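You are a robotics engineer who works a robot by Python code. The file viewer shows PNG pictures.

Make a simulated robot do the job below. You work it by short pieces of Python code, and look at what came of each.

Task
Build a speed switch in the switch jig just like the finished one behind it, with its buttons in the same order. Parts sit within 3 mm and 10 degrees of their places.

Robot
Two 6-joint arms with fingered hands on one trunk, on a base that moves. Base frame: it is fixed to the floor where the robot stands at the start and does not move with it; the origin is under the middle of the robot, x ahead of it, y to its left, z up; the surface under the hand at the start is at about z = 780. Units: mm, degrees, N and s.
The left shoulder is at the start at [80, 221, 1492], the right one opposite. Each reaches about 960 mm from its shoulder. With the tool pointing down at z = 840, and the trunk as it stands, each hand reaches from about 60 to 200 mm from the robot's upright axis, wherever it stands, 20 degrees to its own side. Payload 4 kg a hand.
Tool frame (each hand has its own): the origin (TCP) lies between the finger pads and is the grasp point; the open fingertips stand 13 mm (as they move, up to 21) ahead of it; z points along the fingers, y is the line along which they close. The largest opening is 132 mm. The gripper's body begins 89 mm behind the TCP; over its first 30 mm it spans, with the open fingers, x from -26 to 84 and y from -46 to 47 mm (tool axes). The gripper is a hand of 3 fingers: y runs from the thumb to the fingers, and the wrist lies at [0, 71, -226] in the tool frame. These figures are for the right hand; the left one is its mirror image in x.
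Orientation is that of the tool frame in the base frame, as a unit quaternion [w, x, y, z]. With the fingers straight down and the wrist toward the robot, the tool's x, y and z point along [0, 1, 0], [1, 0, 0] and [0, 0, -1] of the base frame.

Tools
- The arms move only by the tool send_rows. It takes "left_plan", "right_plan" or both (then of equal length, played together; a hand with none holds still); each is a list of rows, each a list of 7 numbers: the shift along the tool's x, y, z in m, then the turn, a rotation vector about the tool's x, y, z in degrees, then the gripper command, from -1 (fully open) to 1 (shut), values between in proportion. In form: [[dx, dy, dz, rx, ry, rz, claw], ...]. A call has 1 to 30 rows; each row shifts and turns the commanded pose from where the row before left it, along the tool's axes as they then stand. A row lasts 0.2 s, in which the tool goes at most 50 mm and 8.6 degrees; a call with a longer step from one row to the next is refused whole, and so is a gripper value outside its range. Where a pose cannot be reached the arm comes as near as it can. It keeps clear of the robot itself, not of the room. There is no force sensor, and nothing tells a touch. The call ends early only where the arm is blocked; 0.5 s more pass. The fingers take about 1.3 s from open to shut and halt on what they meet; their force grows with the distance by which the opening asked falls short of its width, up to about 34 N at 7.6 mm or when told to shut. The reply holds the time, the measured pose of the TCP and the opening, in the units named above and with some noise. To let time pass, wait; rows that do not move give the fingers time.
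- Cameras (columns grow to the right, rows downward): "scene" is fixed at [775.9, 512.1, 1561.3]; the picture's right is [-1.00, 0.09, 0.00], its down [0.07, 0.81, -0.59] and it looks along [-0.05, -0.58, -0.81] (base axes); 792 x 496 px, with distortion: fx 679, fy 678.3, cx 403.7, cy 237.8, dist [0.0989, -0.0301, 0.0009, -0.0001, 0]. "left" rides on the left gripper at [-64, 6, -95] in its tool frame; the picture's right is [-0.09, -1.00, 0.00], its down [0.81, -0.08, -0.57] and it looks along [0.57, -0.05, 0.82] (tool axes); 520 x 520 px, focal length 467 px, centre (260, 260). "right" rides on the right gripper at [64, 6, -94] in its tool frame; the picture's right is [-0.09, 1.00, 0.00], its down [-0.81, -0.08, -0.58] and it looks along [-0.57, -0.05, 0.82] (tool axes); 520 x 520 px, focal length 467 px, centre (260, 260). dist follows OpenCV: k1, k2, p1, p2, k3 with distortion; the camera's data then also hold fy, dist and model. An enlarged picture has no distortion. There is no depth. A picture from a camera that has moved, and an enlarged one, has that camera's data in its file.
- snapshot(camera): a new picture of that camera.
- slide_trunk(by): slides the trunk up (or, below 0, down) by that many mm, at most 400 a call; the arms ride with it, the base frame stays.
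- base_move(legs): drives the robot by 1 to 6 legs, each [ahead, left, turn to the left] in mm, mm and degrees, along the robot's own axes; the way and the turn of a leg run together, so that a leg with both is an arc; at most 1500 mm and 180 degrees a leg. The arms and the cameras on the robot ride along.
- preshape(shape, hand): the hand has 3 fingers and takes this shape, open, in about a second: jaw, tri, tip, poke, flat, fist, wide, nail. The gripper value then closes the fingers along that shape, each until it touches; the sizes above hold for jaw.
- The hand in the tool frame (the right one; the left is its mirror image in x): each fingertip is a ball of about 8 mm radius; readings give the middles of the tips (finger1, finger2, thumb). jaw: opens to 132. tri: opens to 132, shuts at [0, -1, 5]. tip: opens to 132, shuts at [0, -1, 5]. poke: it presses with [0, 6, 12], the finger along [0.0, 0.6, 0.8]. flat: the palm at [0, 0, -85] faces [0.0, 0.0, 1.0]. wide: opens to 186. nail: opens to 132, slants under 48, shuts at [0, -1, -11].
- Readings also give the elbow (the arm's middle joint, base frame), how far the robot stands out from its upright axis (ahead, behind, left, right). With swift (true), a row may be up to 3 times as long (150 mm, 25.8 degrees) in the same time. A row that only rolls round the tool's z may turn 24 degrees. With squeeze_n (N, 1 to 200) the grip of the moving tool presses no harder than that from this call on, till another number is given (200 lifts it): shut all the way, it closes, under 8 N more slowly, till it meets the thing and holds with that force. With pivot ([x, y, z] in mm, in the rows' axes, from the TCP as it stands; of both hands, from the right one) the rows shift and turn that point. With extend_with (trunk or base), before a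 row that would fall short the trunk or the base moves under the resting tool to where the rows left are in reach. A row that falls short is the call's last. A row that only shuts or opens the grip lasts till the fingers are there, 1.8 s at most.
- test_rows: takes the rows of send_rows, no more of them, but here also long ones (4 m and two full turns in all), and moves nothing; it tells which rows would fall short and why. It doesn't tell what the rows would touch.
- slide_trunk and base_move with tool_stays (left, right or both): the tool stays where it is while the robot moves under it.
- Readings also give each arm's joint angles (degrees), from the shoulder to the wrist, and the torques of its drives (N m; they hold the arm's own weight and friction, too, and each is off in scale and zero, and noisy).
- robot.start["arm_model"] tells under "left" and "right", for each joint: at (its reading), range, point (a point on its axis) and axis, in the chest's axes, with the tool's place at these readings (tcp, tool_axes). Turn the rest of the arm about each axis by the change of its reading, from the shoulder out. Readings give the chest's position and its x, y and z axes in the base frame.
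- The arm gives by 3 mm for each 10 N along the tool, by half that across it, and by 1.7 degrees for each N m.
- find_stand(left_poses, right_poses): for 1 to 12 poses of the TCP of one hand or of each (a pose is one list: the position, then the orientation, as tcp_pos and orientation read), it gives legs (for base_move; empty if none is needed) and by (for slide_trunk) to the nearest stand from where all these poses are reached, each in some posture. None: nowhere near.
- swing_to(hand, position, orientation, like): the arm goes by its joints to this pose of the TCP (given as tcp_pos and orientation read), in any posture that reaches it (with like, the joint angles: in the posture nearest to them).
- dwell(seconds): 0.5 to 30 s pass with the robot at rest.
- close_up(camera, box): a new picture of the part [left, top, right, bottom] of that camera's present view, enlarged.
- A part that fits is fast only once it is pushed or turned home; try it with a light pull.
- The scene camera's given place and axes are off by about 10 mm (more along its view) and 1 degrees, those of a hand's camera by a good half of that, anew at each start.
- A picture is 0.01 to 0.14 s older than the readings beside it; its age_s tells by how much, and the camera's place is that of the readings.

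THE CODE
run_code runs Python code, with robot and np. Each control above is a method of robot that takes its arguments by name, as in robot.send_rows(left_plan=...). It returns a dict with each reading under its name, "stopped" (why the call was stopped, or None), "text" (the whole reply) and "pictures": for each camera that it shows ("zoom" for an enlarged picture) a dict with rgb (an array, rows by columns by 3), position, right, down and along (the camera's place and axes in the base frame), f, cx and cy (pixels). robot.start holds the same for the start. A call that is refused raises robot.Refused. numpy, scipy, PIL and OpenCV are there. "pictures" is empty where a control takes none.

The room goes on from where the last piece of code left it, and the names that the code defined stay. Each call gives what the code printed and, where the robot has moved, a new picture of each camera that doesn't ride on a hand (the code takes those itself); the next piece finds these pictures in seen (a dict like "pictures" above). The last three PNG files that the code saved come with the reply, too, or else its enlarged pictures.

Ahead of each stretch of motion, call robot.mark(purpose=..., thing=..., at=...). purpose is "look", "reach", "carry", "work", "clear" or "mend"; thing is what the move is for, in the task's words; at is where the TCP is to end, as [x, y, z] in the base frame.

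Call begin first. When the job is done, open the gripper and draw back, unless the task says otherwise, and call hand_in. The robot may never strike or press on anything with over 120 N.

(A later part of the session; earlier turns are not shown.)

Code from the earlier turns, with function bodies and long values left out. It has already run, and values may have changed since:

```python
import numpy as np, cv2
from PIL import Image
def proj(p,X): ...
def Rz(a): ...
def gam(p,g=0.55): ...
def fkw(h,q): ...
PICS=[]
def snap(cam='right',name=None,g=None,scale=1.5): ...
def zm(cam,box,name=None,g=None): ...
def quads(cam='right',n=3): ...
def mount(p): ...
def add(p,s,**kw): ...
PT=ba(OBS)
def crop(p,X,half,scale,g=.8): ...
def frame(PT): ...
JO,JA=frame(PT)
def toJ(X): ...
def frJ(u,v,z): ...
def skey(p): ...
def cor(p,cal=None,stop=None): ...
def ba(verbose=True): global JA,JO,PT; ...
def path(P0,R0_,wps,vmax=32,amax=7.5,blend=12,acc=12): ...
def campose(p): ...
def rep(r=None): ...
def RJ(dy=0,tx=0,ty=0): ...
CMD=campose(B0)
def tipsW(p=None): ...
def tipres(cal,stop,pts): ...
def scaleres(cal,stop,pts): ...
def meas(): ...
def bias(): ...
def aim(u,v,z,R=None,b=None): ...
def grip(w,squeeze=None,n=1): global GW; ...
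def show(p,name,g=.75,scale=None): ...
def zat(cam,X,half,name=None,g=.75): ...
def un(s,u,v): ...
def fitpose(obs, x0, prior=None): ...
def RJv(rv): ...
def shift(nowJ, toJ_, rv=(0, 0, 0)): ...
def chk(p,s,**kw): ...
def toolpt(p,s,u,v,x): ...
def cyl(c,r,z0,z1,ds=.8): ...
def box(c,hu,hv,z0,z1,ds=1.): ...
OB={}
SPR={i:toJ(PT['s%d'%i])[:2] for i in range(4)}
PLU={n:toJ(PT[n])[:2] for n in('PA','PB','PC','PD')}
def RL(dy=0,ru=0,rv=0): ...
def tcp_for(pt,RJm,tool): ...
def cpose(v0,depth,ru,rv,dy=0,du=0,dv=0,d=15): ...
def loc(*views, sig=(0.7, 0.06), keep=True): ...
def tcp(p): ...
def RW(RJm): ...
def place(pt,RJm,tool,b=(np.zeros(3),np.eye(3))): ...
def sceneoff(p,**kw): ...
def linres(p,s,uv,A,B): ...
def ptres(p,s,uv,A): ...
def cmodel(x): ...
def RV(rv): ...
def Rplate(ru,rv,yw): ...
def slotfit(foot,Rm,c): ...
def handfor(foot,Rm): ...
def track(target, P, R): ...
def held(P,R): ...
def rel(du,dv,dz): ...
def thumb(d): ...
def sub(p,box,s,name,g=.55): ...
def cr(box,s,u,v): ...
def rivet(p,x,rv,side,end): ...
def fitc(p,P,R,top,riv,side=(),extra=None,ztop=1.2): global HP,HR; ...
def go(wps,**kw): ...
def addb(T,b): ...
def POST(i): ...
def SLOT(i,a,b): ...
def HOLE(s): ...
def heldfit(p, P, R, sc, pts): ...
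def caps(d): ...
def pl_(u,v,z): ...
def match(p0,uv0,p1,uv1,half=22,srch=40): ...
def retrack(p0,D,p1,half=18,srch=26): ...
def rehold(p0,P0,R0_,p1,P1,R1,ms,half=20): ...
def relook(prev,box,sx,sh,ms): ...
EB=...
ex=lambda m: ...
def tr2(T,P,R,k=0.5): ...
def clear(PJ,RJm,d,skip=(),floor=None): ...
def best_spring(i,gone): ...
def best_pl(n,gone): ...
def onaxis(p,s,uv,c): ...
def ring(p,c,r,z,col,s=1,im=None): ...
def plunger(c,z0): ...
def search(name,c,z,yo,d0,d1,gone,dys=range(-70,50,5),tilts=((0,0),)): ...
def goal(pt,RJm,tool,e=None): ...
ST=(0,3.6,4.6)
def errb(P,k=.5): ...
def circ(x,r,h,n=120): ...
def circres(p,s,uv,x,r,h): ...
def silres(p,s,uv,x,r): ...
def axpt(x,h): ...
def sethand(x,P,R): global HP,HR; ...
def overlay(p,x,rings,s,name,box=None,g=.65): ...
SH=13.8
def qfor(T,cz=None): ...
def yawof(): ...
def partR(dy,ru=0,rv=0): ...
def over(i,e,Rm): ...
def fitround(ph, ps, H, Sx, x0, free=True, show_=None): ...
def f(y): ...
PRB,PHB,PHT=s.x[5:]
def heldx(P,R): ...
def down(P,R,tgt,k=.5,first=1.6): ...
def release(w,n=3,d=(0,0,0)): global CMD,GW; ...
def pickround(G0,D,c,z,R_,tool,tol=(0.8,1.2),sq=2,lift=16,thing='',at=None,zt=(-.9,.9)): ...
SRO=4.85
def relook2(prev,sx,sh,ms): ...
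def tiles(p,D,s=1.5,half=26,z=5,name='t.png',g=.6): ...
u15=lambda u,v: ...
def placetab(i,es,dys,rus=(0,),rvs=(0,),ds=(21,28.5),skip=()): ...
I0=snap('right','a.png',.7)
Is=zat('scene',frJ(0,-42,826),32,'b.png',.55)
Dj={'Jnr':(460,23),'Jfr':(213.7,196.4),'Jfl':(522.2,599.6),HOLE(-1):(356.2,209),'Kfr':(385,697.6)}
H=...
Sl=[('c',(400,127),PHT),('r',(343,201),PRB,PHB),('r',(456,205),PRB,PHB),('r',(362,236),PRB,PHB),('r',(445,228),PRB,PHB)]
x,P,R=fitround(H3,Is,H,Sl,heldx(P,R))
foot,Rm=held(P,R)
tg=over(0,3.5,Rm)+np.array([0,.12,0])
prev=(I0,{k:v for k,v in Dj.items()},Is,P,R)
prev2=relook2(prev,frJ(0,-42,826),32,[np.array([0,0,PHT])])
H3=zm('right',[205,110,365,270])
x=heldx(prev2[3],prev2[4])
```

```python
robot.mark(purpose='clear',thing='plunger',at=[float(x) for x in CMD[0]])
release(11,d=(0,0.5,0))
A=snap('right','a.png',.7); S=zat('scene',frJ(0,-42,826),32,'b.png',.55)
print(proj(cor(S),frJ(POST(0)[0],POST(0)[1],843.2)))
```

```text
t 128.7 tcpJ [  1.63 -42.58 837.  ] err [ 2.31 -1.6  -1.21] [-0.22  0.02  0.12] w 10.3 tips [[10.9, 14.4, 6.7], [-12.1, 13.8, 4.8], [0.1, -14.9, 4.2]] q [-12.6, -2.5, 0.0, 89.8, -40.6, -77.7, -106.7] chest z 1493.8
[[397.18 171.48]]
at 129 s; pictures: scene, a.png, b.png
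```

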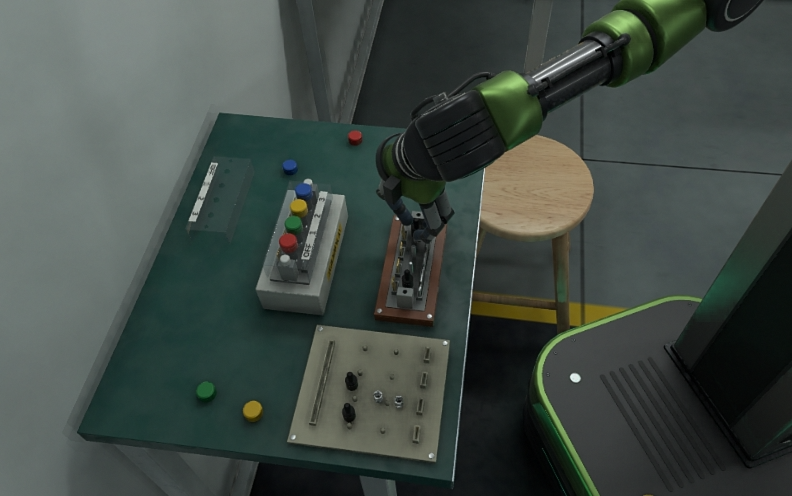

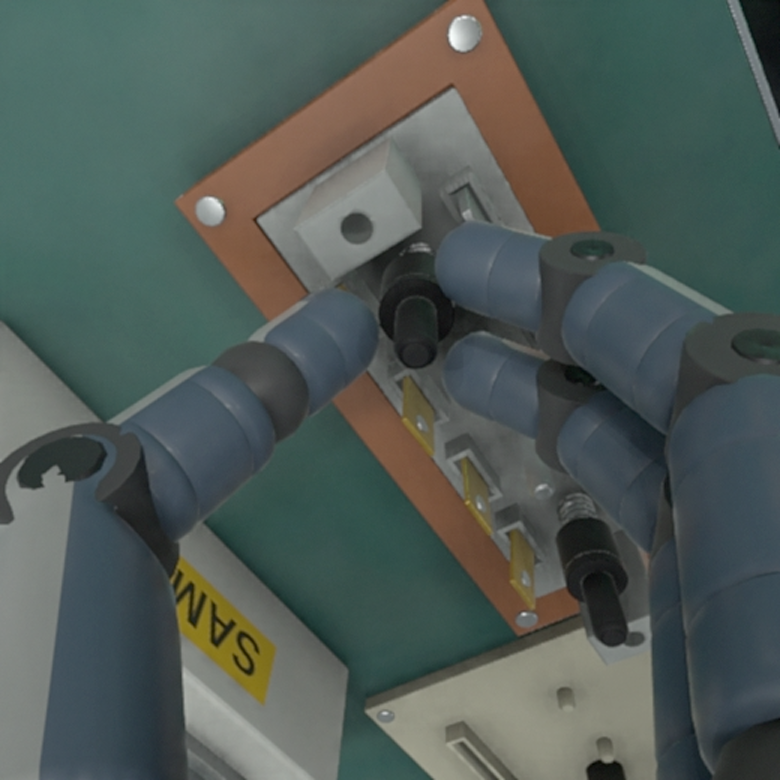

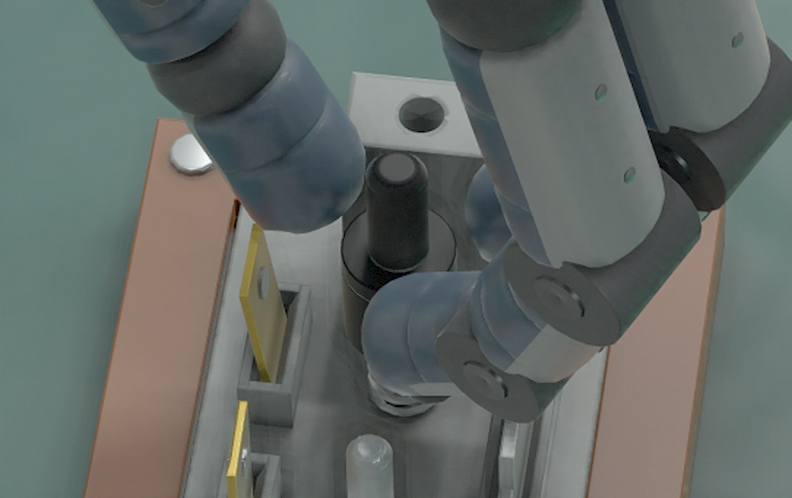

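```python
OB['pl0']=OB['pl3']+np.array([0,-84,0])
for nm,i in (('s2',2),('s3',3)):
    print(nm)
    for dy in range(-70,50,10): print('  ',search(nm,SPR[i],798,3.6,24.5,19,(),dys=[dy]))
for nm in ('PA','PB'):
    print(nm,search(nm,PLU[nm],799.9,2.8,29.5,22,()))
```

```text
s2
   [(0.8, -70, (0, 0), (6.5, 's3'), (0.8, 'peg2_3'))]
   [(0.1, -60, (0, 0), (7.1, 's3'), (0.1, 'ts2'))]
   [(-0.4, -50, (0, 0), (4.1, 's3'), (-0.4, 'ts2'))]
   [(-0.3, -40, (0, 0), (1.0, 's3'), (-0.3, 'ts2'))]
   [(-3.0, -30, (0, 0), (-2.0, 's3'), (0.3, 'ts2'))]
   [(-5.4, -20, (0, 0), (-4.4, 's3'), (0.5, 'peg2_3'))]
   [(-6.6, -10, (0, 0), (-5.6, 's3'), (-0.5, 'peg2_3'))]
   [(-6.3, 0, (0, 0), (-5.3, 's3'), (-0.9, 'peg2_3'))]
   [(-4.5, 10, (0, 0), (-3.5, 's3'), (-0.9, 'peg2_3'))]
   [(-1.7, 20, (0, 0), (-0.7, 's3'), (-0.7, 'peg2_3'))]
   [(0.2, 30, (0, 0), (2.3, 's3'), (0.2, 'peg2_3'))]
   [(-0.3, 40, (0, 0), (5.4, 's3'), (-0.3, 'ts2'))]
s3
   [(-3.0, -70, (0, 0), (-2.0, 's2'), (-1.9, 'peg2_3'))]
   [(-3.9, -60, (0, 0), (-2.9, 's2'), (-2.1, 'peg2_3'))]
   [(-4.0, -50, (0, 0), (-3.0, 's2'), (-1.8, 'peg2_3'))]
   [(-3.1, -40, (0, 0), (-2.1, 's2'), (0.2, 'peg2_3'))]
   [(-5.8, -30, (0, 0), (-4.8, 'PA'), (2.4, 'peg2_3'))]
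   [(-7.6, -20, (0, 0), (-6.6, 'PA'), (3.9, 'peg2_3'))]
   [(-5.6, -10, (0, 0), (-4.6, 'PA'), (1.7, 'peg2_3'))]
   [(-1.3, 0, (0, 0), (-0.3, 'PA'), (-0.4, 'peg2_3'))]
   [(-1.6, 10, (0, 0), (0.6, 's2'), (-1.6, 'peg2_3'))]
   [(-2.3, 20, (0, 0), (-1.3, 's2'), (-2.0, 'peg2_3'))]
   [(-3.6, 30, (0, 0), (-2.6, 's2'), (-2.0, 'peg2_3'))]
   [(-5.2, 40, (0, 0), (-4.2, 'PB'), (-2.0, 'peg2_3'))]
PA [(0.1, 45, (0, 0), (8.9, 's3'), (0.1, 'peg1_43')), (-0.6, 0, (0, 0), (6.6, 's3'), (-0.6, 'peg1_43'))]
PB [(1.2, 10, (0, 0), (7.9, 's3'), (1.2, 'peg3_43')), (1.2, -60, (0, 0), (2.5, 'PA'), (1.2, 'peg3_43'))]
at 129 s; pictures: none, as the robot has not moved
```

```python
for z in (798,798.6,799.2):
  for dy in (30,32,34,36): print(z,search('s2',SPR[2],z,3.6,24.5,19,(),dys=[dy]))
for dy in (30,33,36): print(dy,qfor(goal([*SPR[2],798],RL(dy),ST)))
print(toJ(PT['s2']),toJ(PT['s3']))
print(OB['ts2'].min(0),OB['ts2'].max(0),OB['peg2_3'].min(0),OB['peg2_3'].max(0))
```

```text
798 [(0.2, 30, (0, 0), (2.3, 's3'), (0.2, 'peg2_3'))]
798 [(0.1, 32, (0, 0), (3.0, 's3'), (0.1, 'ts2'))]
798 [(0.0, 34, (0, 0), (3.6, 's3'), (0.0, 'ts2'))]
798 [(-0.1, 36, (0, 0), (4.2, 's3'), (-0.1, 'ts2'))]
798.6 [(0.6, 30, (0, 0), (2.4, 's3'), (0.6, 'ts2'))]
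798.6 [(0.5, 32, (0, 0), (3.0, 's3'), (0.5, 'ts2'))]
798.6 [(0.4, 34, (0, 0), (3.6, 's3'), (0.4, 'ts2'))]
798.6 [(0.2, 36, (0, 0), (4.2, 's3'), (0.2, 'ts2'))]
799.2 [(1.0, 30, (0, 0), (2.5, 's3'), (1.0, 'ts2'))]
799.2 [(0.8, 32, (0, 0), (3.1, 's3'), (0.8, 'ts2'))]
799.2 [(0.7, 34, (0, 0), (3.7, 's3'), (0.7, 'ts2'))]
799.2 [(0.6, 36, (0, 0), (4.3, 's3'), (0.6, 'ts2'))]
30 [ -27.57   17.67    0.     58.1   -25.53  -41.54 -139.51]
33 [ -27.19   17.38    0.     58.53  -22.84  -40.31 -144.17]
36 [ -26.79   17.13    0.     58.89  -19.93  -39.21 -149.03]
[-10.82 195.45 799.06] [ 15.09 192.2  799.47]
[-40.25 188.2  787.4 ] [-33.05 206.2  793.4 ] [  0.45 194.13 787.1 ] [  6.05 199.67 791.  ]
at 129 s; pictures: none, as the robot has not moved
```

```python
c=SPR[2]; R_=RL(31)
robot.mark(purpose='reach',thing='spring',at=[float(x) for x in goal([*c,798.2],R_,ST)[0]])
go([rel(0,1,31),(frJ(-1,5,877),RW(RL(-18,-2))),(frJ(-5,100,874),RW(RL(12))),goal([*c,845],R_,ST),goal([*c,826],R_,ST),goal([*c,811],R_,ST)],w=8,wspan=(.25,.7),extra=1)
G0=snap('right','a.png',.7)
def predict(p,names,s=1.5):
    out={}
    for n in names:
        X=PT[n] if isinstance(n,str) else frJ(*n); uv=(proj(cor(p),X)[0]+.5)*s-.5
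        if 12<min(uv) and max(uv)<768: out[n]=tuple(np.round(uv,1))
    return out
D=predict(G0,['g0','g1','g2','g3','pegA','pegB','PA','PB','s2','s3','Jnl','Jfl','Knr','Kfr','Knl','Kfl']); print(D); tiles(G0,D)
```

```text
t 131.7 tcpJ [ -7.44 197.75 816.  ] err [ 2.09  0.45 -0.8 ] [-0.23  0.34  0.03] w 8.2 tips [[11.6, 11.6, 5.0], [-13.0, 12.5, 5.7], [0.1, -13.0, 4.4]] q [-27.6, 16.2, 0.0, 63.3, -22.8, -44.7, -143.4] chest z 1491.9
{'g2': (np.float64(445.4), np.float64(101.9)), 'g3': (np.float64(366.3), np.float64(257.9)), 'pegB': (np.float64(177.0), np.float64(176.0)), 'PA': (np.float64(118.5), np.float64(103.1)), 'PB': (np.float64(91.4), np.float64(324.9)), 's2': (np.float64(431.6), np.float64(297.2)), 's3': (np.float64(318.6), np.float64(230.5)), 'Knl': (np.float64(480.7), np.float64(509.2))}
at 132 s; pictures: scene, a.png, t.png
```

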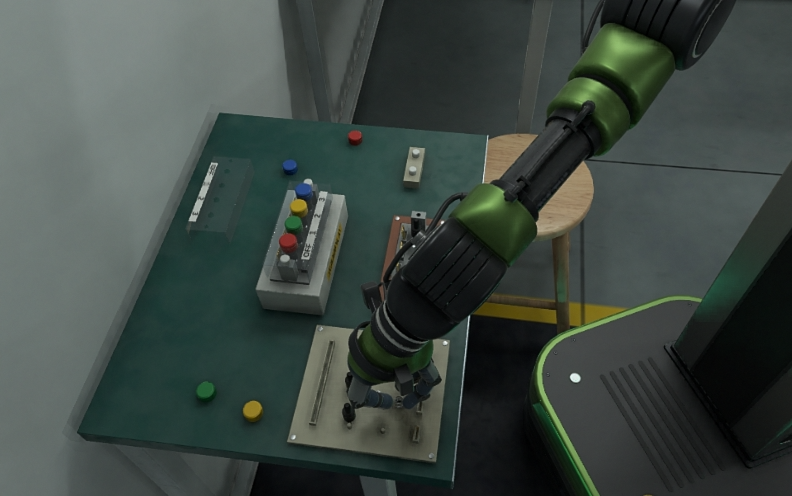

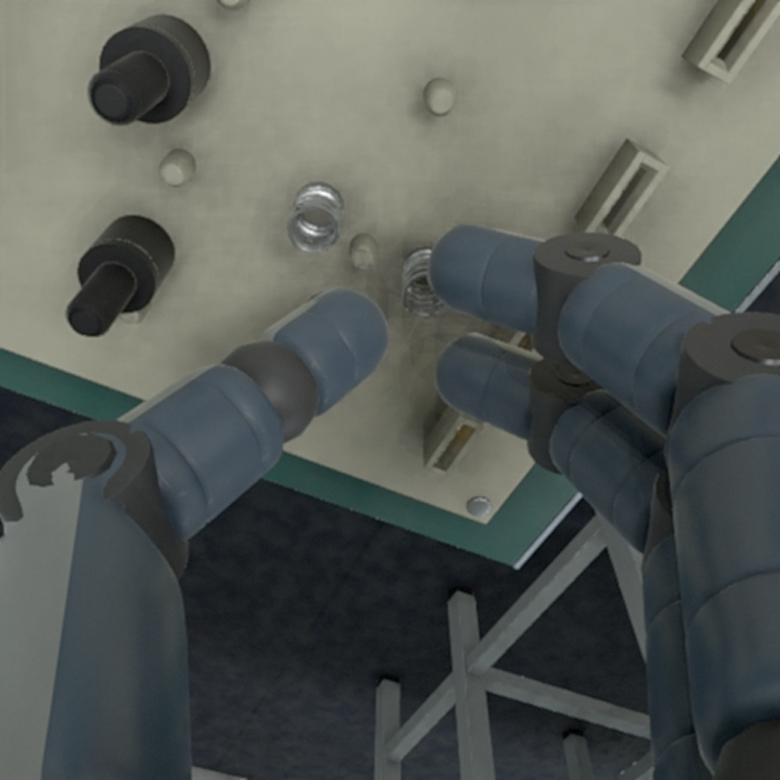

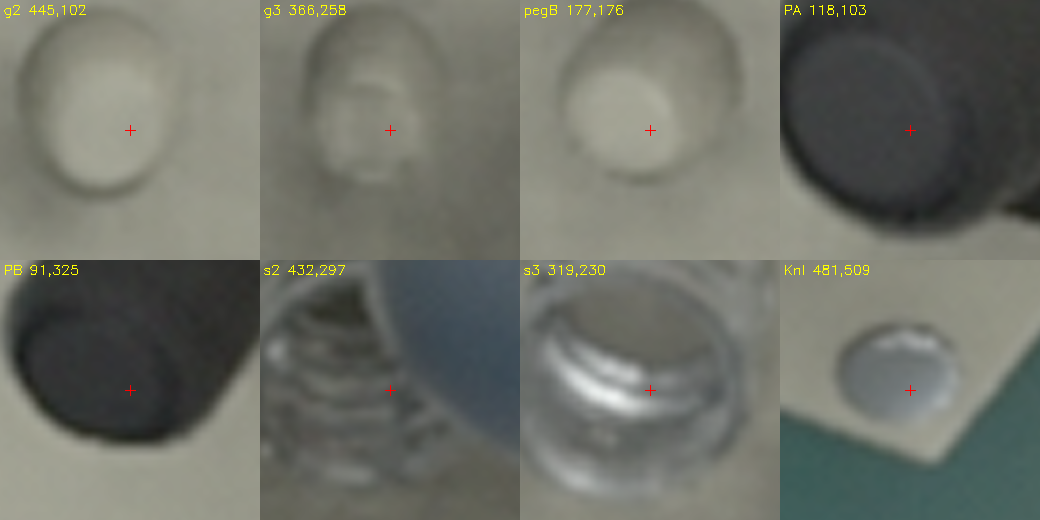

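```python
def adj(D,**kw):
    # kw: name -> pixel position in its tile
    out={}
    ks=list(D)
    for i,n in enumerate(ks):
        key=n if isinstance(n,str) else 'k%d'%i
        if key in kw:
            x,y=kw[key]; out[n]=(D[n][0]+(x%260-130)/5,D[n][1]+(y%260-130)/5)
    return out
D=adj(D,g2=(104,124),g3=(369,132),pegB=(620,120),PA=(870,116),PB=(95,375),Knl=(897,377),s3=(630,395))
ok=pickround(G0,D,SPR[2],798.2,R_,ST,sq=2,lift=16,thing='spring',at=frJ(0,14,836),zt=(-.9,.7))
print(ok)
H3=zm('right',[215,130,345,260]); show(H3,'a.png',.55); Sx=zat('scene',frJ(*SPR[2],810),32,'b.png',.55)
```

```text
loc [-0.96  0.14 -0.18  0.01  0.01  0.  ] res [0.5 1.1 0.5 0.5 1.2 1.8 1.7] tcpJ [ -8.31 198.1  814.89]
err [ 1.22  0.79 -1.91]
t 132.8 tcpJ [ -7.08 197.53 805.  ] err [2.1  0.7  0.57] [-0.23  0.34  0.03] w 8.2 tips [[11.6, 11.6, 5.0], [-13.0, 12.5, 5.7], [0.1, -13.0, 4.4]] q [-27.4, 16.8, 0.0, 60.4, -23.6, -42.6, -142.2] chest z 1491.9
loc [ 1.24 -0.57 -1.32 -0.01 -0.01 -0.02] res [0.3 4.2 0.1 1.  0.8 1.  0.3] tcpJ [ -7.57 197.19 803.54]
off in tool [-0.18  0.05  0.76]
loc [-0.57 -1.31 -0.31 -0.01  0.01 -0.  ] res [0.8 4.  0.1 1.4 1.  0.9 0.4] tcpJ [ -8.32 197.45 802.48]
off in tool [ 0.44 -0.45 -0.31]
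t 134.4 tcpJ [ -7.1  197.63 804.2 ] err [2.18 0.7  0.34] [-0.12  0.3   0.03] w 0.0 tips [[11.8, 7.8, 4.6], [-11.9, 5.7, 4.9], [0.0, -10.3, 4.9]] q [-27.5, 16.9, 0.0, 60.2, -23.8, -42.4, -142.1] chest z 1491.9
t 135.5 tcpJ [ -7.88 198.26 817.9 ] err [ 1.41  1.34 -1.96] [-0.12  0.3   0.03] w 0.0 tips [[11.8, 7.8, 4.6], [-11.9, 5.7, 4.9], [-0.1, -6.9, 3.3]] q [-27.5, 16.1, 0.0, 63.8, -22.6, -45.1, -143.7] chest z 1491.9
True
at 135 s; pictures: scene, a.png, b.png
```

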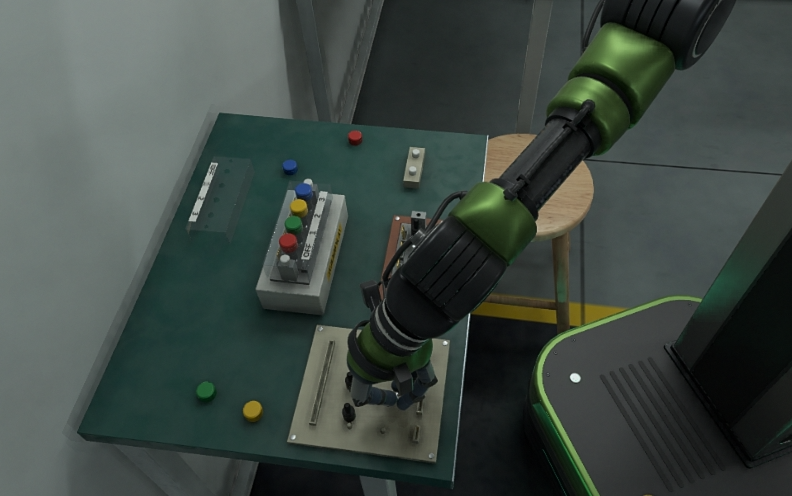

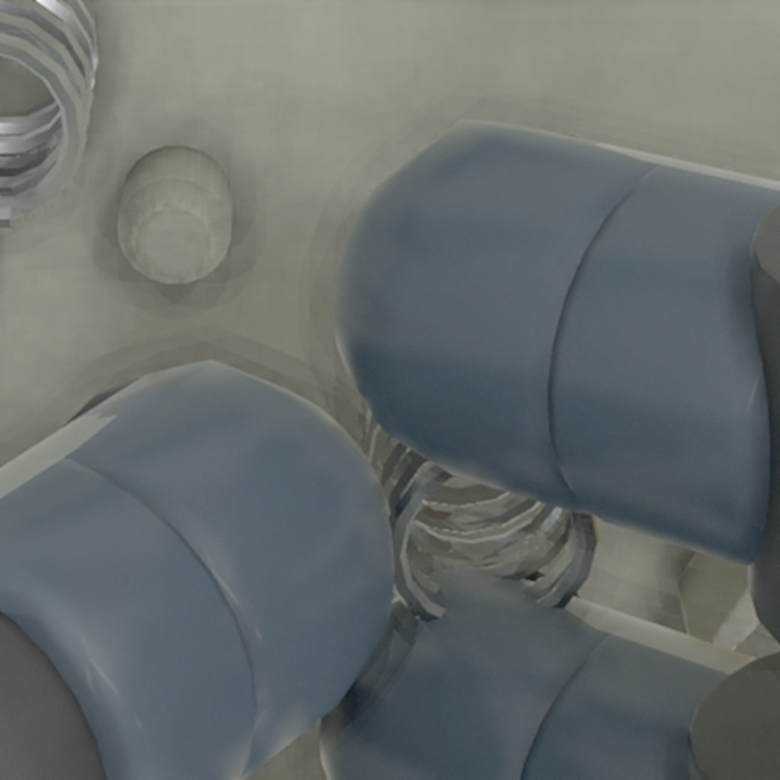

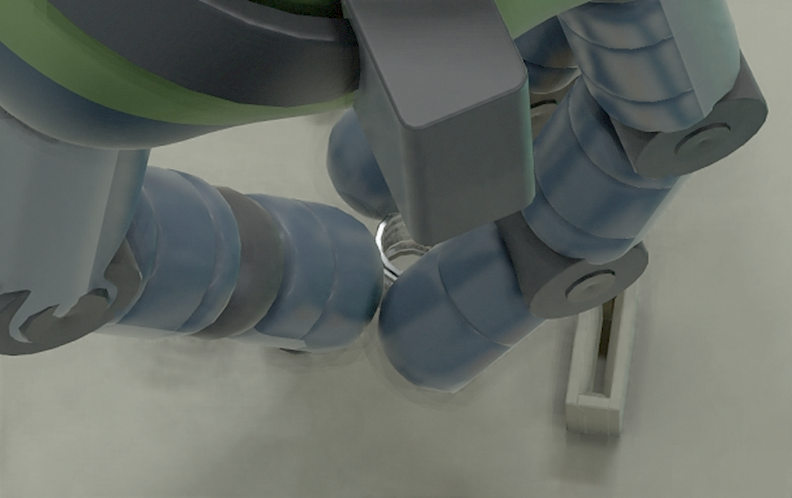

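```python
Hz=zm('right',[255,165,330,240]); show(Hz,'a.png',.5)
Sz=zat('scene',frJ(*SPR[2],812),18,'b.png',.5)
cand=[p for p in PICS if p['cam']=='right' and abs(p['f']-H3['f'])<5]
print([(p['id'],np.round(toJ(p['tcp']),0)) for p in cand])
Image.fromarray(np.hstack([gam(p,.55) for p in cand[-4:-1]])).save('c.png')
```

```text
[(112, array([-36., 165., 824.])), (113, array([-37., 163., 811.])), (130, array([ 18., -35., 823.])), (133, array([-38., 197., 823.])), (135, array([-38., 198., 812.])), (145, array([ 19., -12., 822.])), (148, array([-37., 227., 826.])), (150, array([-36., 233., 810.])), (152, array([-36., 232., 810.])), (161, array([ 18.,  14., 820.])), (165, array([-13., 141., 804.])), (167, array([-12., 142., 802.])), (168, array([-12., 141., 820.])), (171, array([  6.,  39., 842.])), (175, array([  4.,  40., 834.])), (196, array([-10., 168., 820.])), (199, array([  4., -43., 842.])), (203, array([  3., -42., 835.])), (222, array([ -8., 198., 818.]))]
at 135 s; pictures: a.png, b.png, c.png
```

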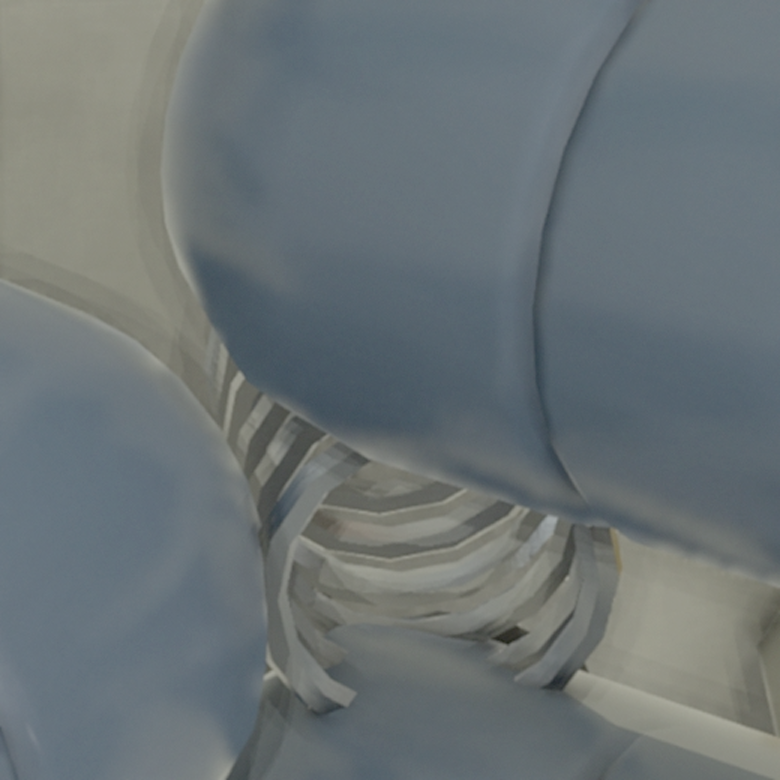

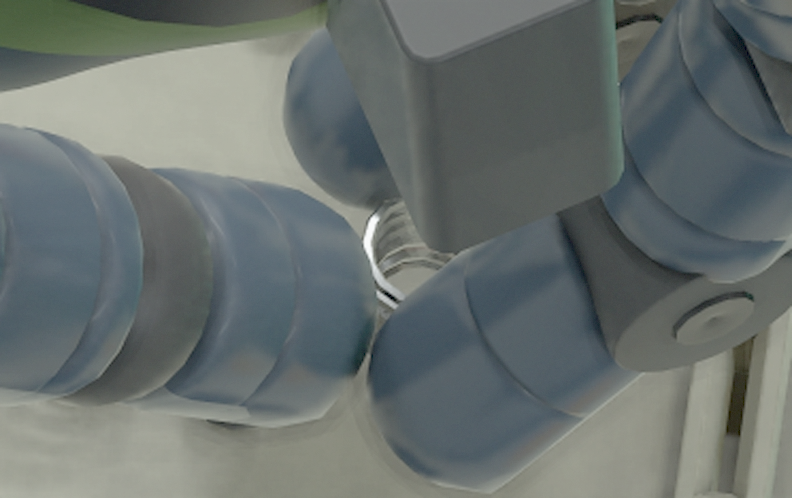

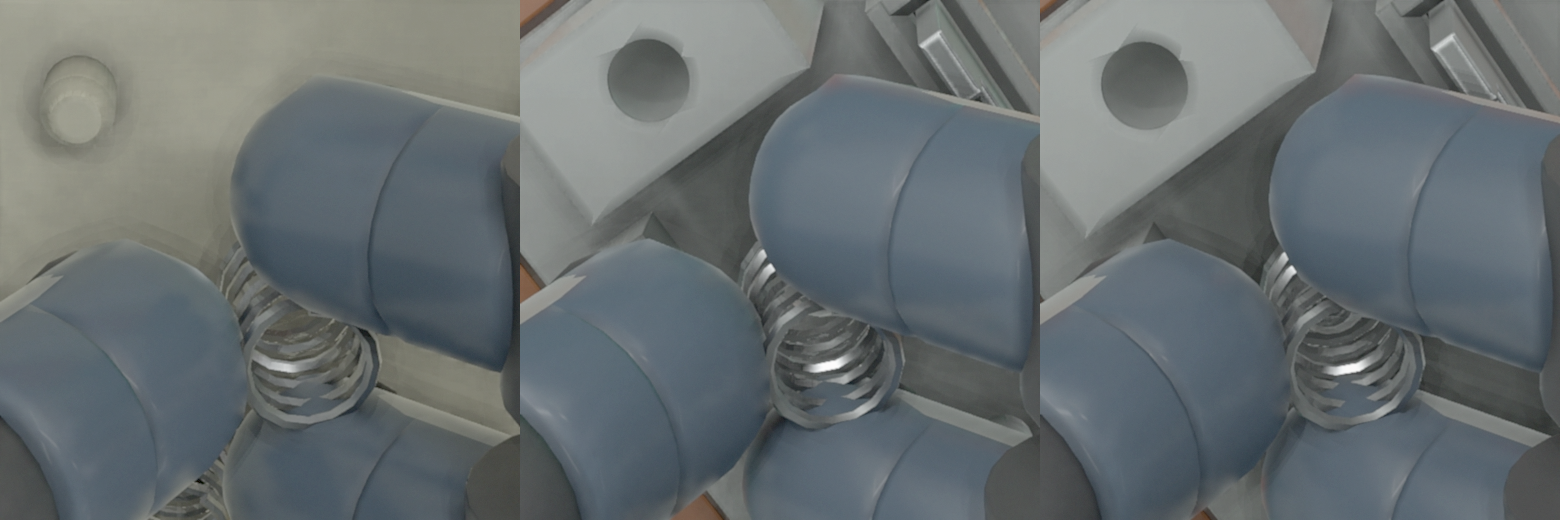

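```python
del OB['s2']
H2=snap('right'); P,R=loc((H2,1,retrack(G0,[k for k in D if k not in('s2','g3')],H2,12,20)),keep=False)
H=[('r',(268,560),SRO,SH-.4),('r',(268,620),SRO,SH-.4),('r',(295,698),SRO,SH-.4),('r',(620,570),SRO,SH-.4),('r',(605,640),SRO,SH-.4),('r',(568,680),SRO,SH-.4),('r',(325,440),SRO,SH-.4),('s',(212,345),SRO)]
Sl=[('r',(364,240),SRO,SH-.4),('r',(383,205),SRO,SH-.4),('r',(378,290),SRO,SH-.4),('r',(386,274),4.0,0.4),('r',(410,265),4.0,0.4),('r',(436,266),4.0,0.4)]
x,P,R=fitround(Hz,Sz,H,Sl,np.r_[SPR[2],801,0,0])
rings=[(SRO,SH-.4),(SRO,0),(4.0,.4)]
overlay(Hz,x,rings,1.5,'a.png'); overlay(Sz,x,rings,2,'b.png',box=[280,120,560,400])
```

```text
loc [ 0.51  0.29 -1.01 -0.01 -0.01 -0.  ] res [0.2 0.3 0.4 0.1 0.2 0.6] tcpJ [ -7.57 197.88 817.19]
res [-0.1 -1.3  2.6  0.1  1.  -0.2  8.5  0.3 -0.2 -0.2  0.9  0.2 -0.2  0.6  0.4  1.2 -0.3 -0.1 -0.6]
part [-12.17 195.7  800.39  -0.62  -4.9 ] foot in tool [ 0.38  5.59 16.55] axis in tool deg [-3.27  4.1 ]
at 135 s; pictures: a.png, b.png
```

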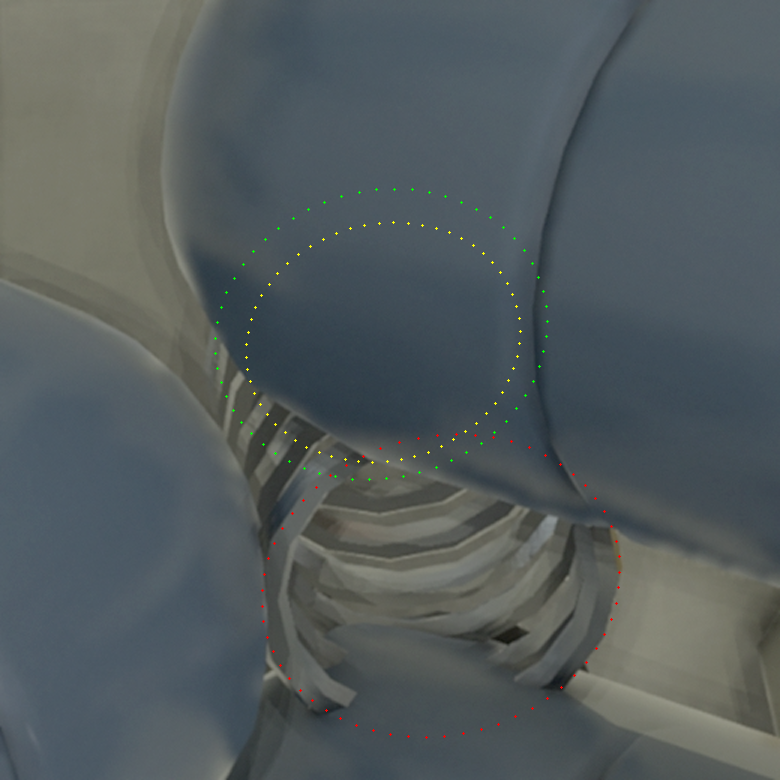

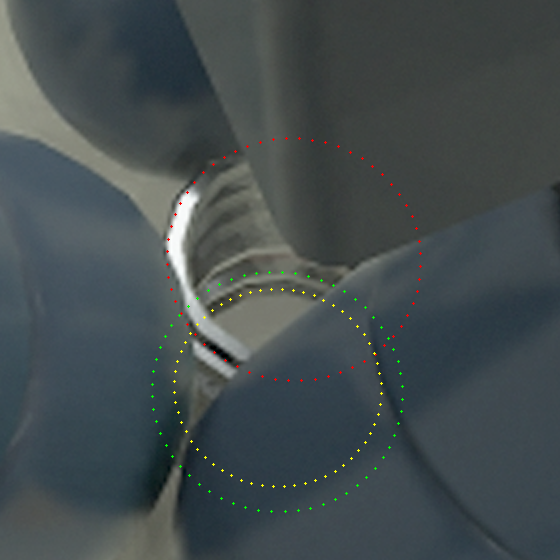

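```python
print(OB['c1'].min(0),OB['c1'].max(0),OB['c2'].min(0),OB['c2'].max(0))
for i in (1,2):
    print('post',i); placetab(i,(3,5,7),range(-40,31,5),rus=(0,),rvs=(0,4,8),ds=(15,23))
```

```text
[ 17.5 -48.  805.3] [ 20.5 -36.  820.3] [ 15.2 -20.  805.3] [ 17.8  -8.  820.3]
post 1
3 [(1.2, -40, 0, 0, 'c2'), (0.7, -40, 0, 4, 'c2'), (0.4, -40, 0, 8, 'c2'), (0.2, -35, 0, 0, 'c2'), (-0.2, 30, 0, 0, 'c2')]
5 [(0.5, -40, 0, 0, 'c2'), (-0.3, -40, 0, 4, 'c2'), (-0.8, -35, 0, 0, 'c2'), (-0.9, 30, 0, 0, 'c2'), (-1.1, -35, 0, 4, 'c2')]
7 [(-1.0, -40, 0, 0, 'c2'), (-1.7, -40, 0, 4, 'c2'), (-1.9, -35, 0, 0, 'c2'), (-2.4, -40, 0, 8, 'c2'), (-2.5, 30, 0, 0, 'c2')]
post 2
3 [(-0.2, 30, 0, 0, 'c3'), (-0.2, -20, 0, 0, 'c3'), (-0.2, -30, 0, 0, 'c3'), (-0.3, -15, 0, 0, 'c3'), (-0.3, -25, 0, 0, 'c3')]
5 [(-0.8, -35, 0, 0, 'c3'), (-0.9, 30, 0, 0, 'c3'), (-1.2, -35, 0, 4, 'pl3'), (-1.5, -40, 0, 0, 'pl3'), (-1.6, 30, 0, 4, 'c3')]
7 [(-1.8, -35, 0, 0, 'c3'), (-2.1, -40, 0, 0, 'pl3'), (-2.4, 30, 0, 0, 'c3'), (-2.6, -30, 0, 0, 'c3'), (-2.6, -35, 0, 4, 'c3')]
at 135 s; pictures: none, as the robot has not moved
```

```python
for i in (1,2):
    print('post',i); placetab(i,(4,6),list(range(-60,-29,5))+[-10,0,10,20,25,30],rus=(-6,0,6),rvs=(-10,-5,0),ds=(15,22))
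```

```text
post 1
4 [(2.4, -30, -6, -10, 'bar'), (2.4, -45, -6, 0, 'c2'), (2.4, -50, 0, 0, 'pl0'), (2.3, -45, -6, -5, 'bar'), (2.3, -50, -6, 0, 'c2')]
6 [(1.2, -45, -6, 0, 'c2'), (1.1, -50, 0, 0, 'bar'), (0.8, -50, -6, 0, 'c2'), (0.7, -40, -6, -5, 'bar'), (0.6, -45, 0, 0, 'c2')]
post 2
4 [(2.2, 30, 6, -10, 'c3'), (2.0, 25, 6, -10, 'c3'), (1.9, 20, 6, -10, 'c3'), (1.7, 10, 6, -10, 'c3'), (1.6, 30, 0, -10, 'c3')]
6 [(0.5, 30, 6, -10, 'c3'), (0.1, 25, 6, -10, 'c3'), (0.1, -45, 6, 0, 'c2'), (-0.0, 20, 6, -10, 'c3'), (-0.1, 30, 0, -10, 'c3')]
at 135 s; pictures: none, as the robot has not moved
```

```python
Rm=partR(-47,-3,0)
T=addb(handfor(over(1,-4,Rm),Rm),-EB); T2=addb(handfor(over(1,-22,Rm),Rm),-EB)
print(qfor(T))
for h_ in (4,10,16,22,28,34): 
    T_=handfor(over(1,-h_,Rm),Rm); print(h_,clear(toJ(T_[0]),Rz(-JA)@T_[1],15))
robot.mark(purpose='carry',thing='spring',at=[float(x) for x in handfor(over(1,6,Rm),Rm)[0]])
go([rel(0,-3,24),(frJ(-5,130,872),RW(RL(5))),(frJ(0,30,873),RW(RL(-38))),(frJ(1,-10,870),T[1]),T2,T],extra=1)
I0=snap('right','a.png',.7); Is=zat('scene',frJ(0,-14,826),32,'b.png',.55)
Dj=predict(I0,['Jnr','Jfr','Jnl','Jfl',HOLE(-1),HOLE(1),'Kfr']); tiles(I0,Dj); print(Dj)
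```

```text
[-12.88   0.82   0.    87.34 -38.29 -86.88 -89.01]
4 (6.9, 'pl0', 8)
10 (8.2, 'pl0', 8)
16 (10.2, 'pl0', 8)
22 (12.9, 'pl0', 16)
28 (99, None, None)
34 (99, None, None)
t 138.9 tcpJ [  2.58 -18.06 840.7 ] err [ 0.57 -0.44 -1.95] [0.   0.28 0.08] w 0.0 tips [[11.8, 7.8, 4.6], [-11.9, 5.7, 4.9], [-0.3, -7.4, 2.9]] q [-13.0, 0.5, 0.0, 88.0, -37.9, -87.2, -89.3] chest z 1491.9
{'Jfr': (np.float64(104.5), np.float64(191.4)), 'Jnl': (np.float64(764.3), np.float64(342.6)), 'Jfl': (np.float64(580.2), np.float64(490.0)), (np.float64(-0.6779999999999999), np.float64(-62.35), 827.7): (np.float64(214.6), np.float64(155.8)), (np.float64(0.07800000000000001), np.float64(63.65), 827.7): (np.float64(675.5), np.float64(477.6)), 'Kfr': (np.float64(486.1), np.float64(619.8))}
at 139 s; pictures: scene, a.png, b.png, t.png
```

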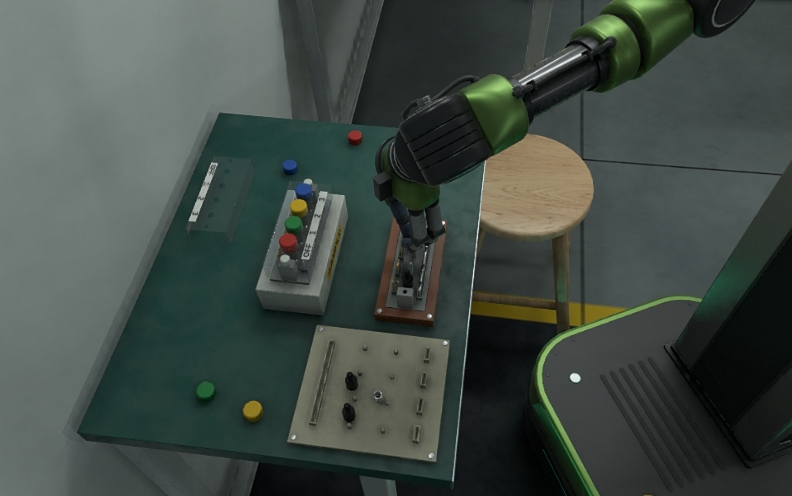

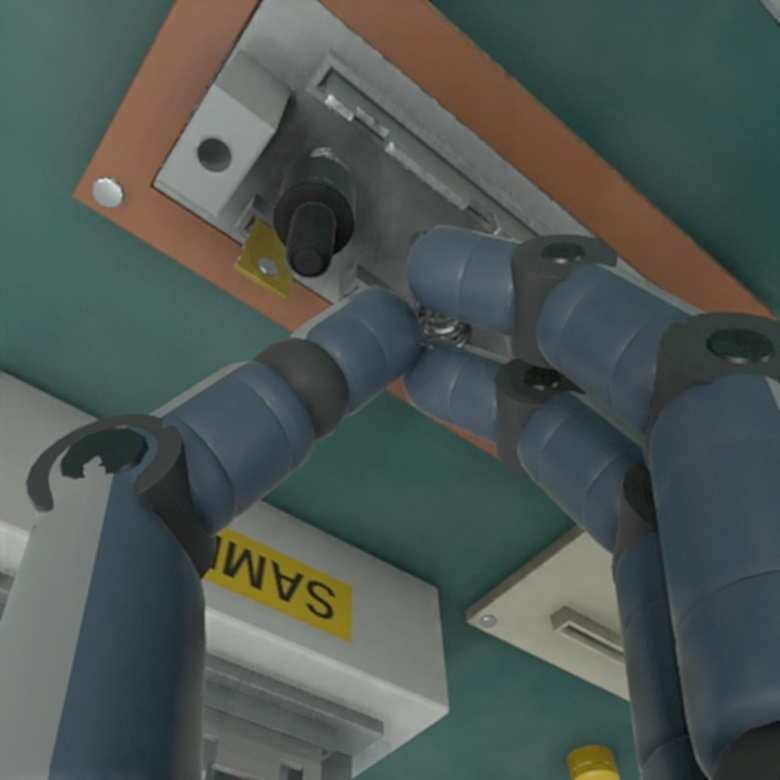

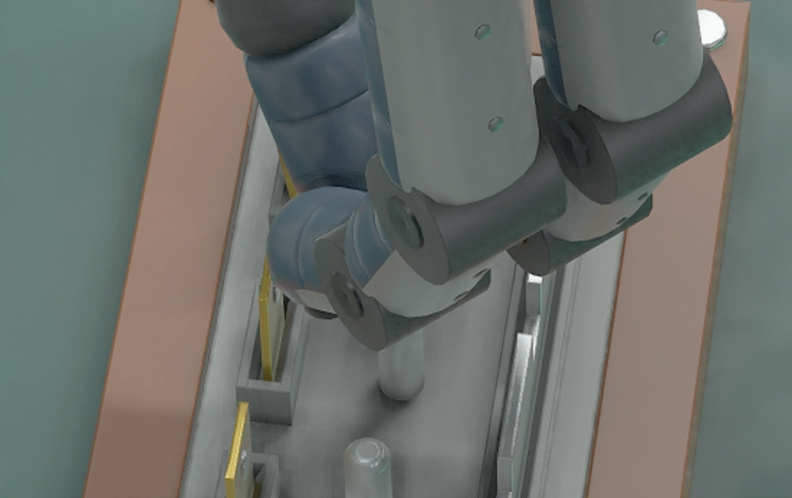

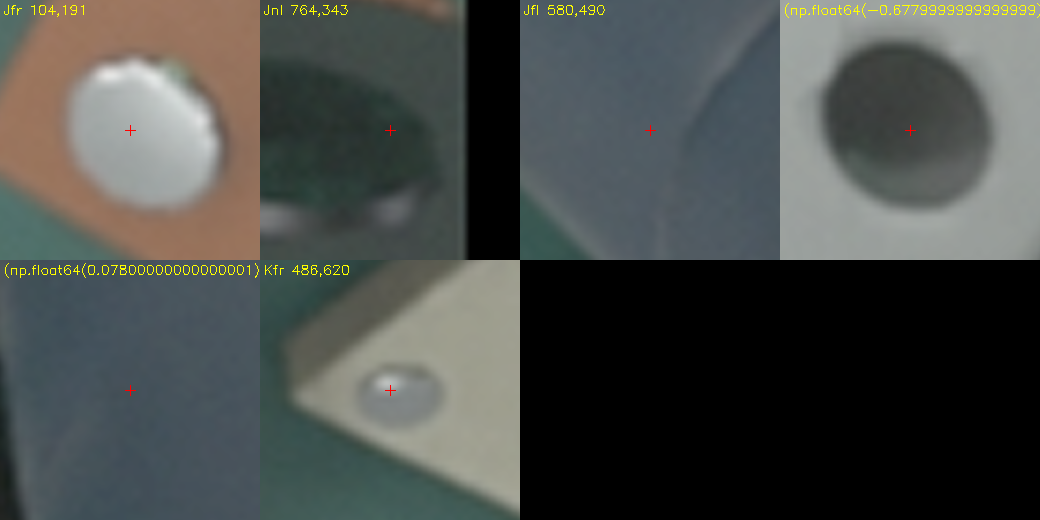

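```python
Dj=adj(Dj,Jfr=(143,137),k3=(908,126),Kfr=(400,397))
P,R=loc((I0,1.5,Dj)); print(heldx(P,R),POST(1),Rz(-JA)@(P-CMD[0]))
Hz2=zm('right',[255,165,330,240]); x=heldx(P,R)
overlay(Hz2,x,rings,1.5,'a.png')
Hw=zm('right',[130,70,390,330]); im=cv2.resize(gam(Hw,.55),None,fx=2,fy=2,interpolation=cv2.INTER_CUBIC)
for X in [pl_(0,-14,z) for z in (797,805,821.1)]+[pl_(0,-42,843.2),HOLE(-1),pl_(10,-57,827.7),pl_(-10,-57,827.7),pl_(10,-69,827.7),pl_(-10,-69,827.7)]:
    q=(proj(cor(Hw),frJ(*X))[0]+.5)*2-.5; cv2.drawMarker(im,(int(q[0]),int(q[1])),(255,0,0),0,8)
Image.fromarray(im).save('b.png')
```

```text
loc [ 0.18 -0.23 -0.34 -0.02  0.01 -0.02] res [1.2 1.6 0.8] tcpJ [  2.63 -17.43 840.6 ]
[ -1.65 -12.94 824.27  -2.95   0.25] (np.float64(-0.384), np.float64(-13.35), 821.1) [ 0.62  0.2  -2.05]
at 139 s; pictures: a.png, b.png
```

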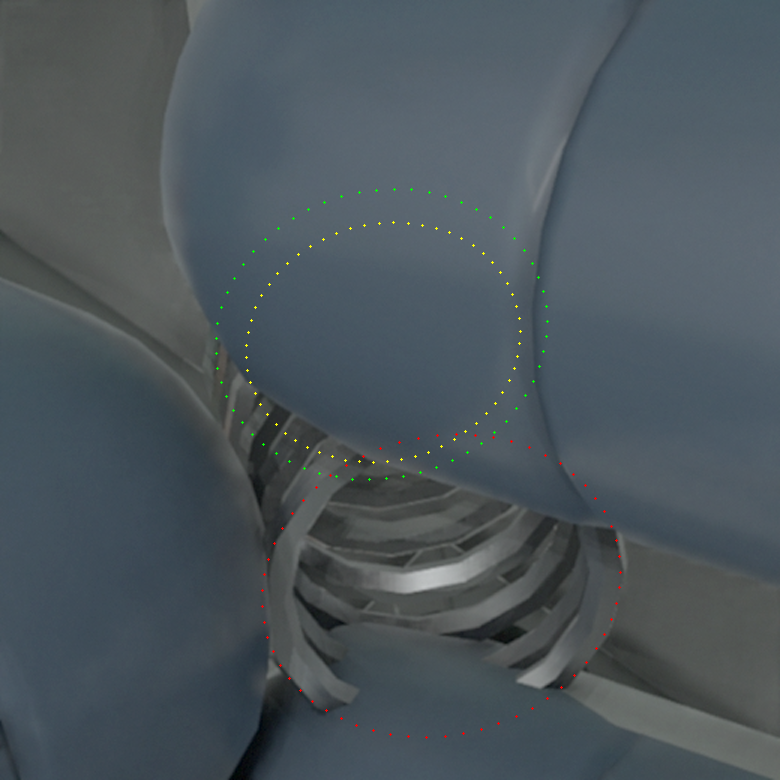

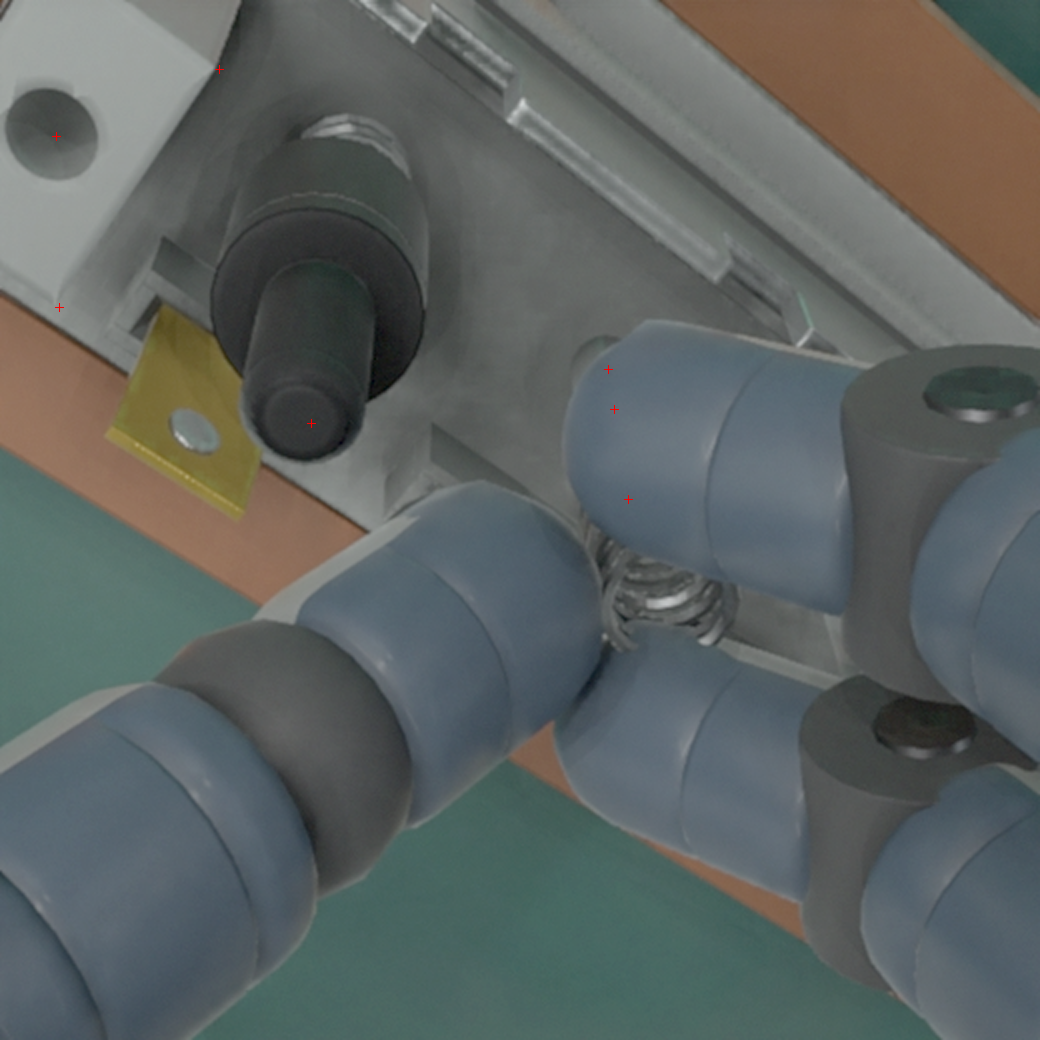

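```python
foot,Rm=held(P,R); tg=over(1,5.6,Rm)+np.array([0.05,-.0,0]); print(tg)
down(P,R,tg,k=.3,first=1.5)
I1=snap('right'); P1,R1=loc((I1,1,retrack(I0,Dj,I1,10,14)),keep=False,sig=(.7,.1)); x=heldx(P1,R1); print(x)
Hz2=zm('right',[255,165,330,240]); overlay(Hz2,x,rings,1.5,'a.png')
Is=zat('scene',frJ(0,-14,826),32,'b.png',.55)
```

```text
[ -0.36 -13.64 815.51]
cmd [ 0.94 -0.64 -9.02]
t 140.3 tcpJ [  3.88 -19.6  832.8 ] err [ 0.93 -1.34 -0.83] [0.1  0.33 0.2 ] w 0.0 tips [[11.8, 7.8, 4.6], [-11.9, 5.7, 4.9], [-0.3, -7.4, 2.9]] q [-12.8, 0.8, 0.0, 86.2, -38.0, -85.8, -88.6] chest z 1491.4
loc [ 0.44  0.41  0.1   0.02 -0.02  0.02] res [0.2 0.2 0.1] tcpJ [  4.21 -18.45 832.26]
[ -0.04 -14.   815.91  -3.06   0.13]
at 140 s; pictures: scene, a.png, b.png
```

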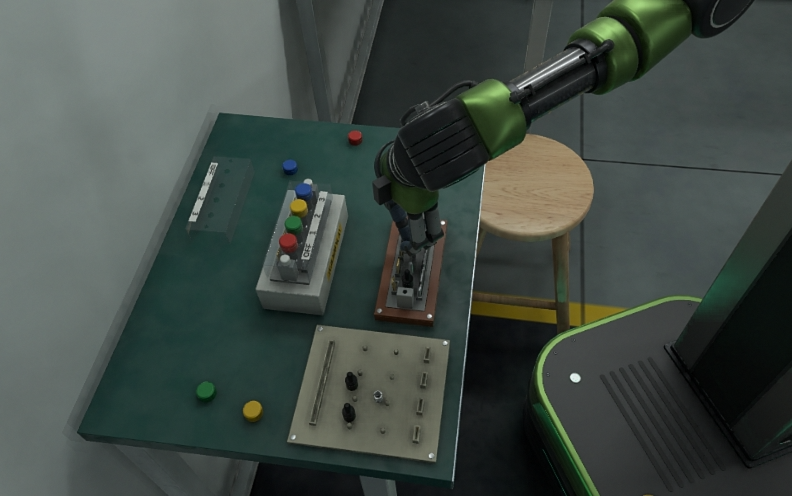

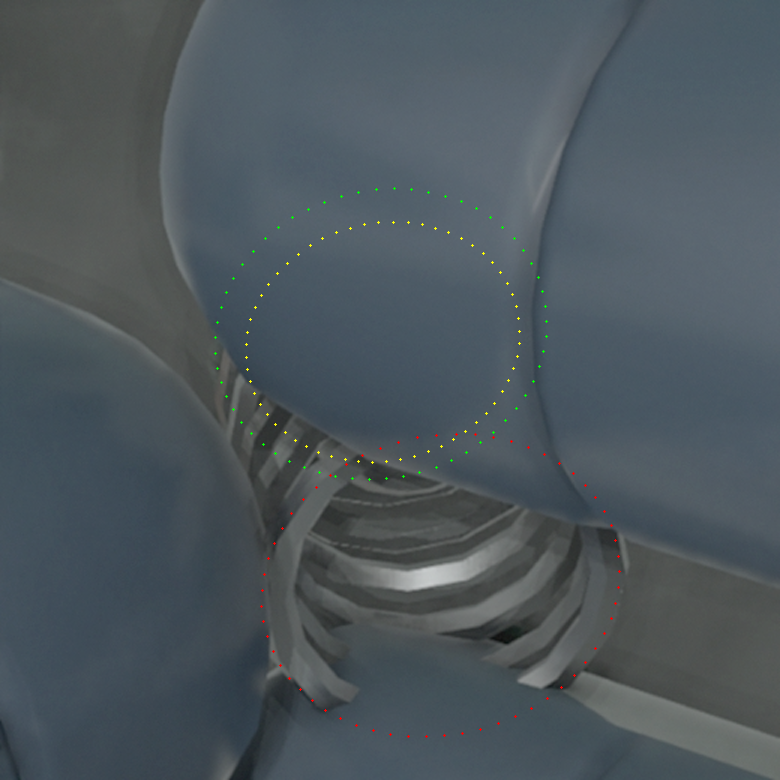

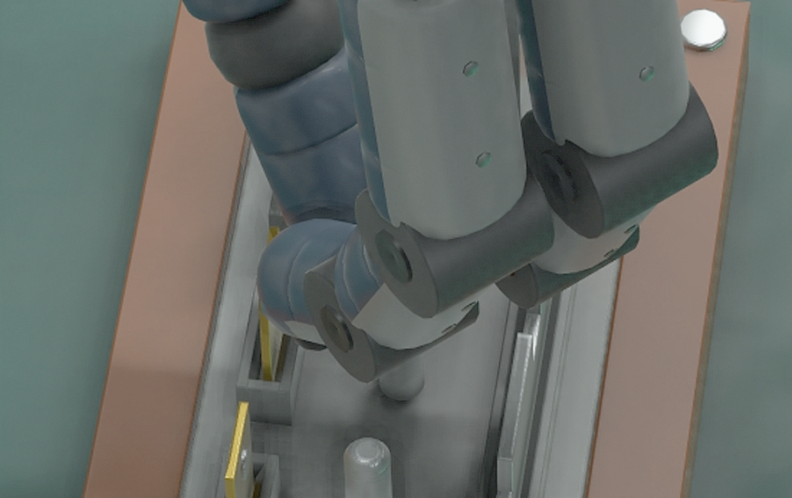

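```python
robot.mark(purpose='clear',thing='spring',at=[float(x) for x in CMD[0]])
release(6.5)
A=zm('right',[190,110,370,290]); show(A,'a.png',.55); S=zat('scene',frJ(0,-14,820),32,'b.png',.55)
```

```text
t 141.7 tcpJ [  3.91 -19.7  832.7 ] err [ 0.95 -1.44 -0.93] [0.1  0.34 0.08] w 8.0 tips [[12.0, 11.7, 5.2], [-12.1, 12.3, 4.5], [0.4, -12.2, 4.3]] q [-12.8, 0.8, 0.0, 86.1, -38.0, -85.8, -88.5] chest z 1491.4
at 142 s; pictures: scene, a.png, b.png
```

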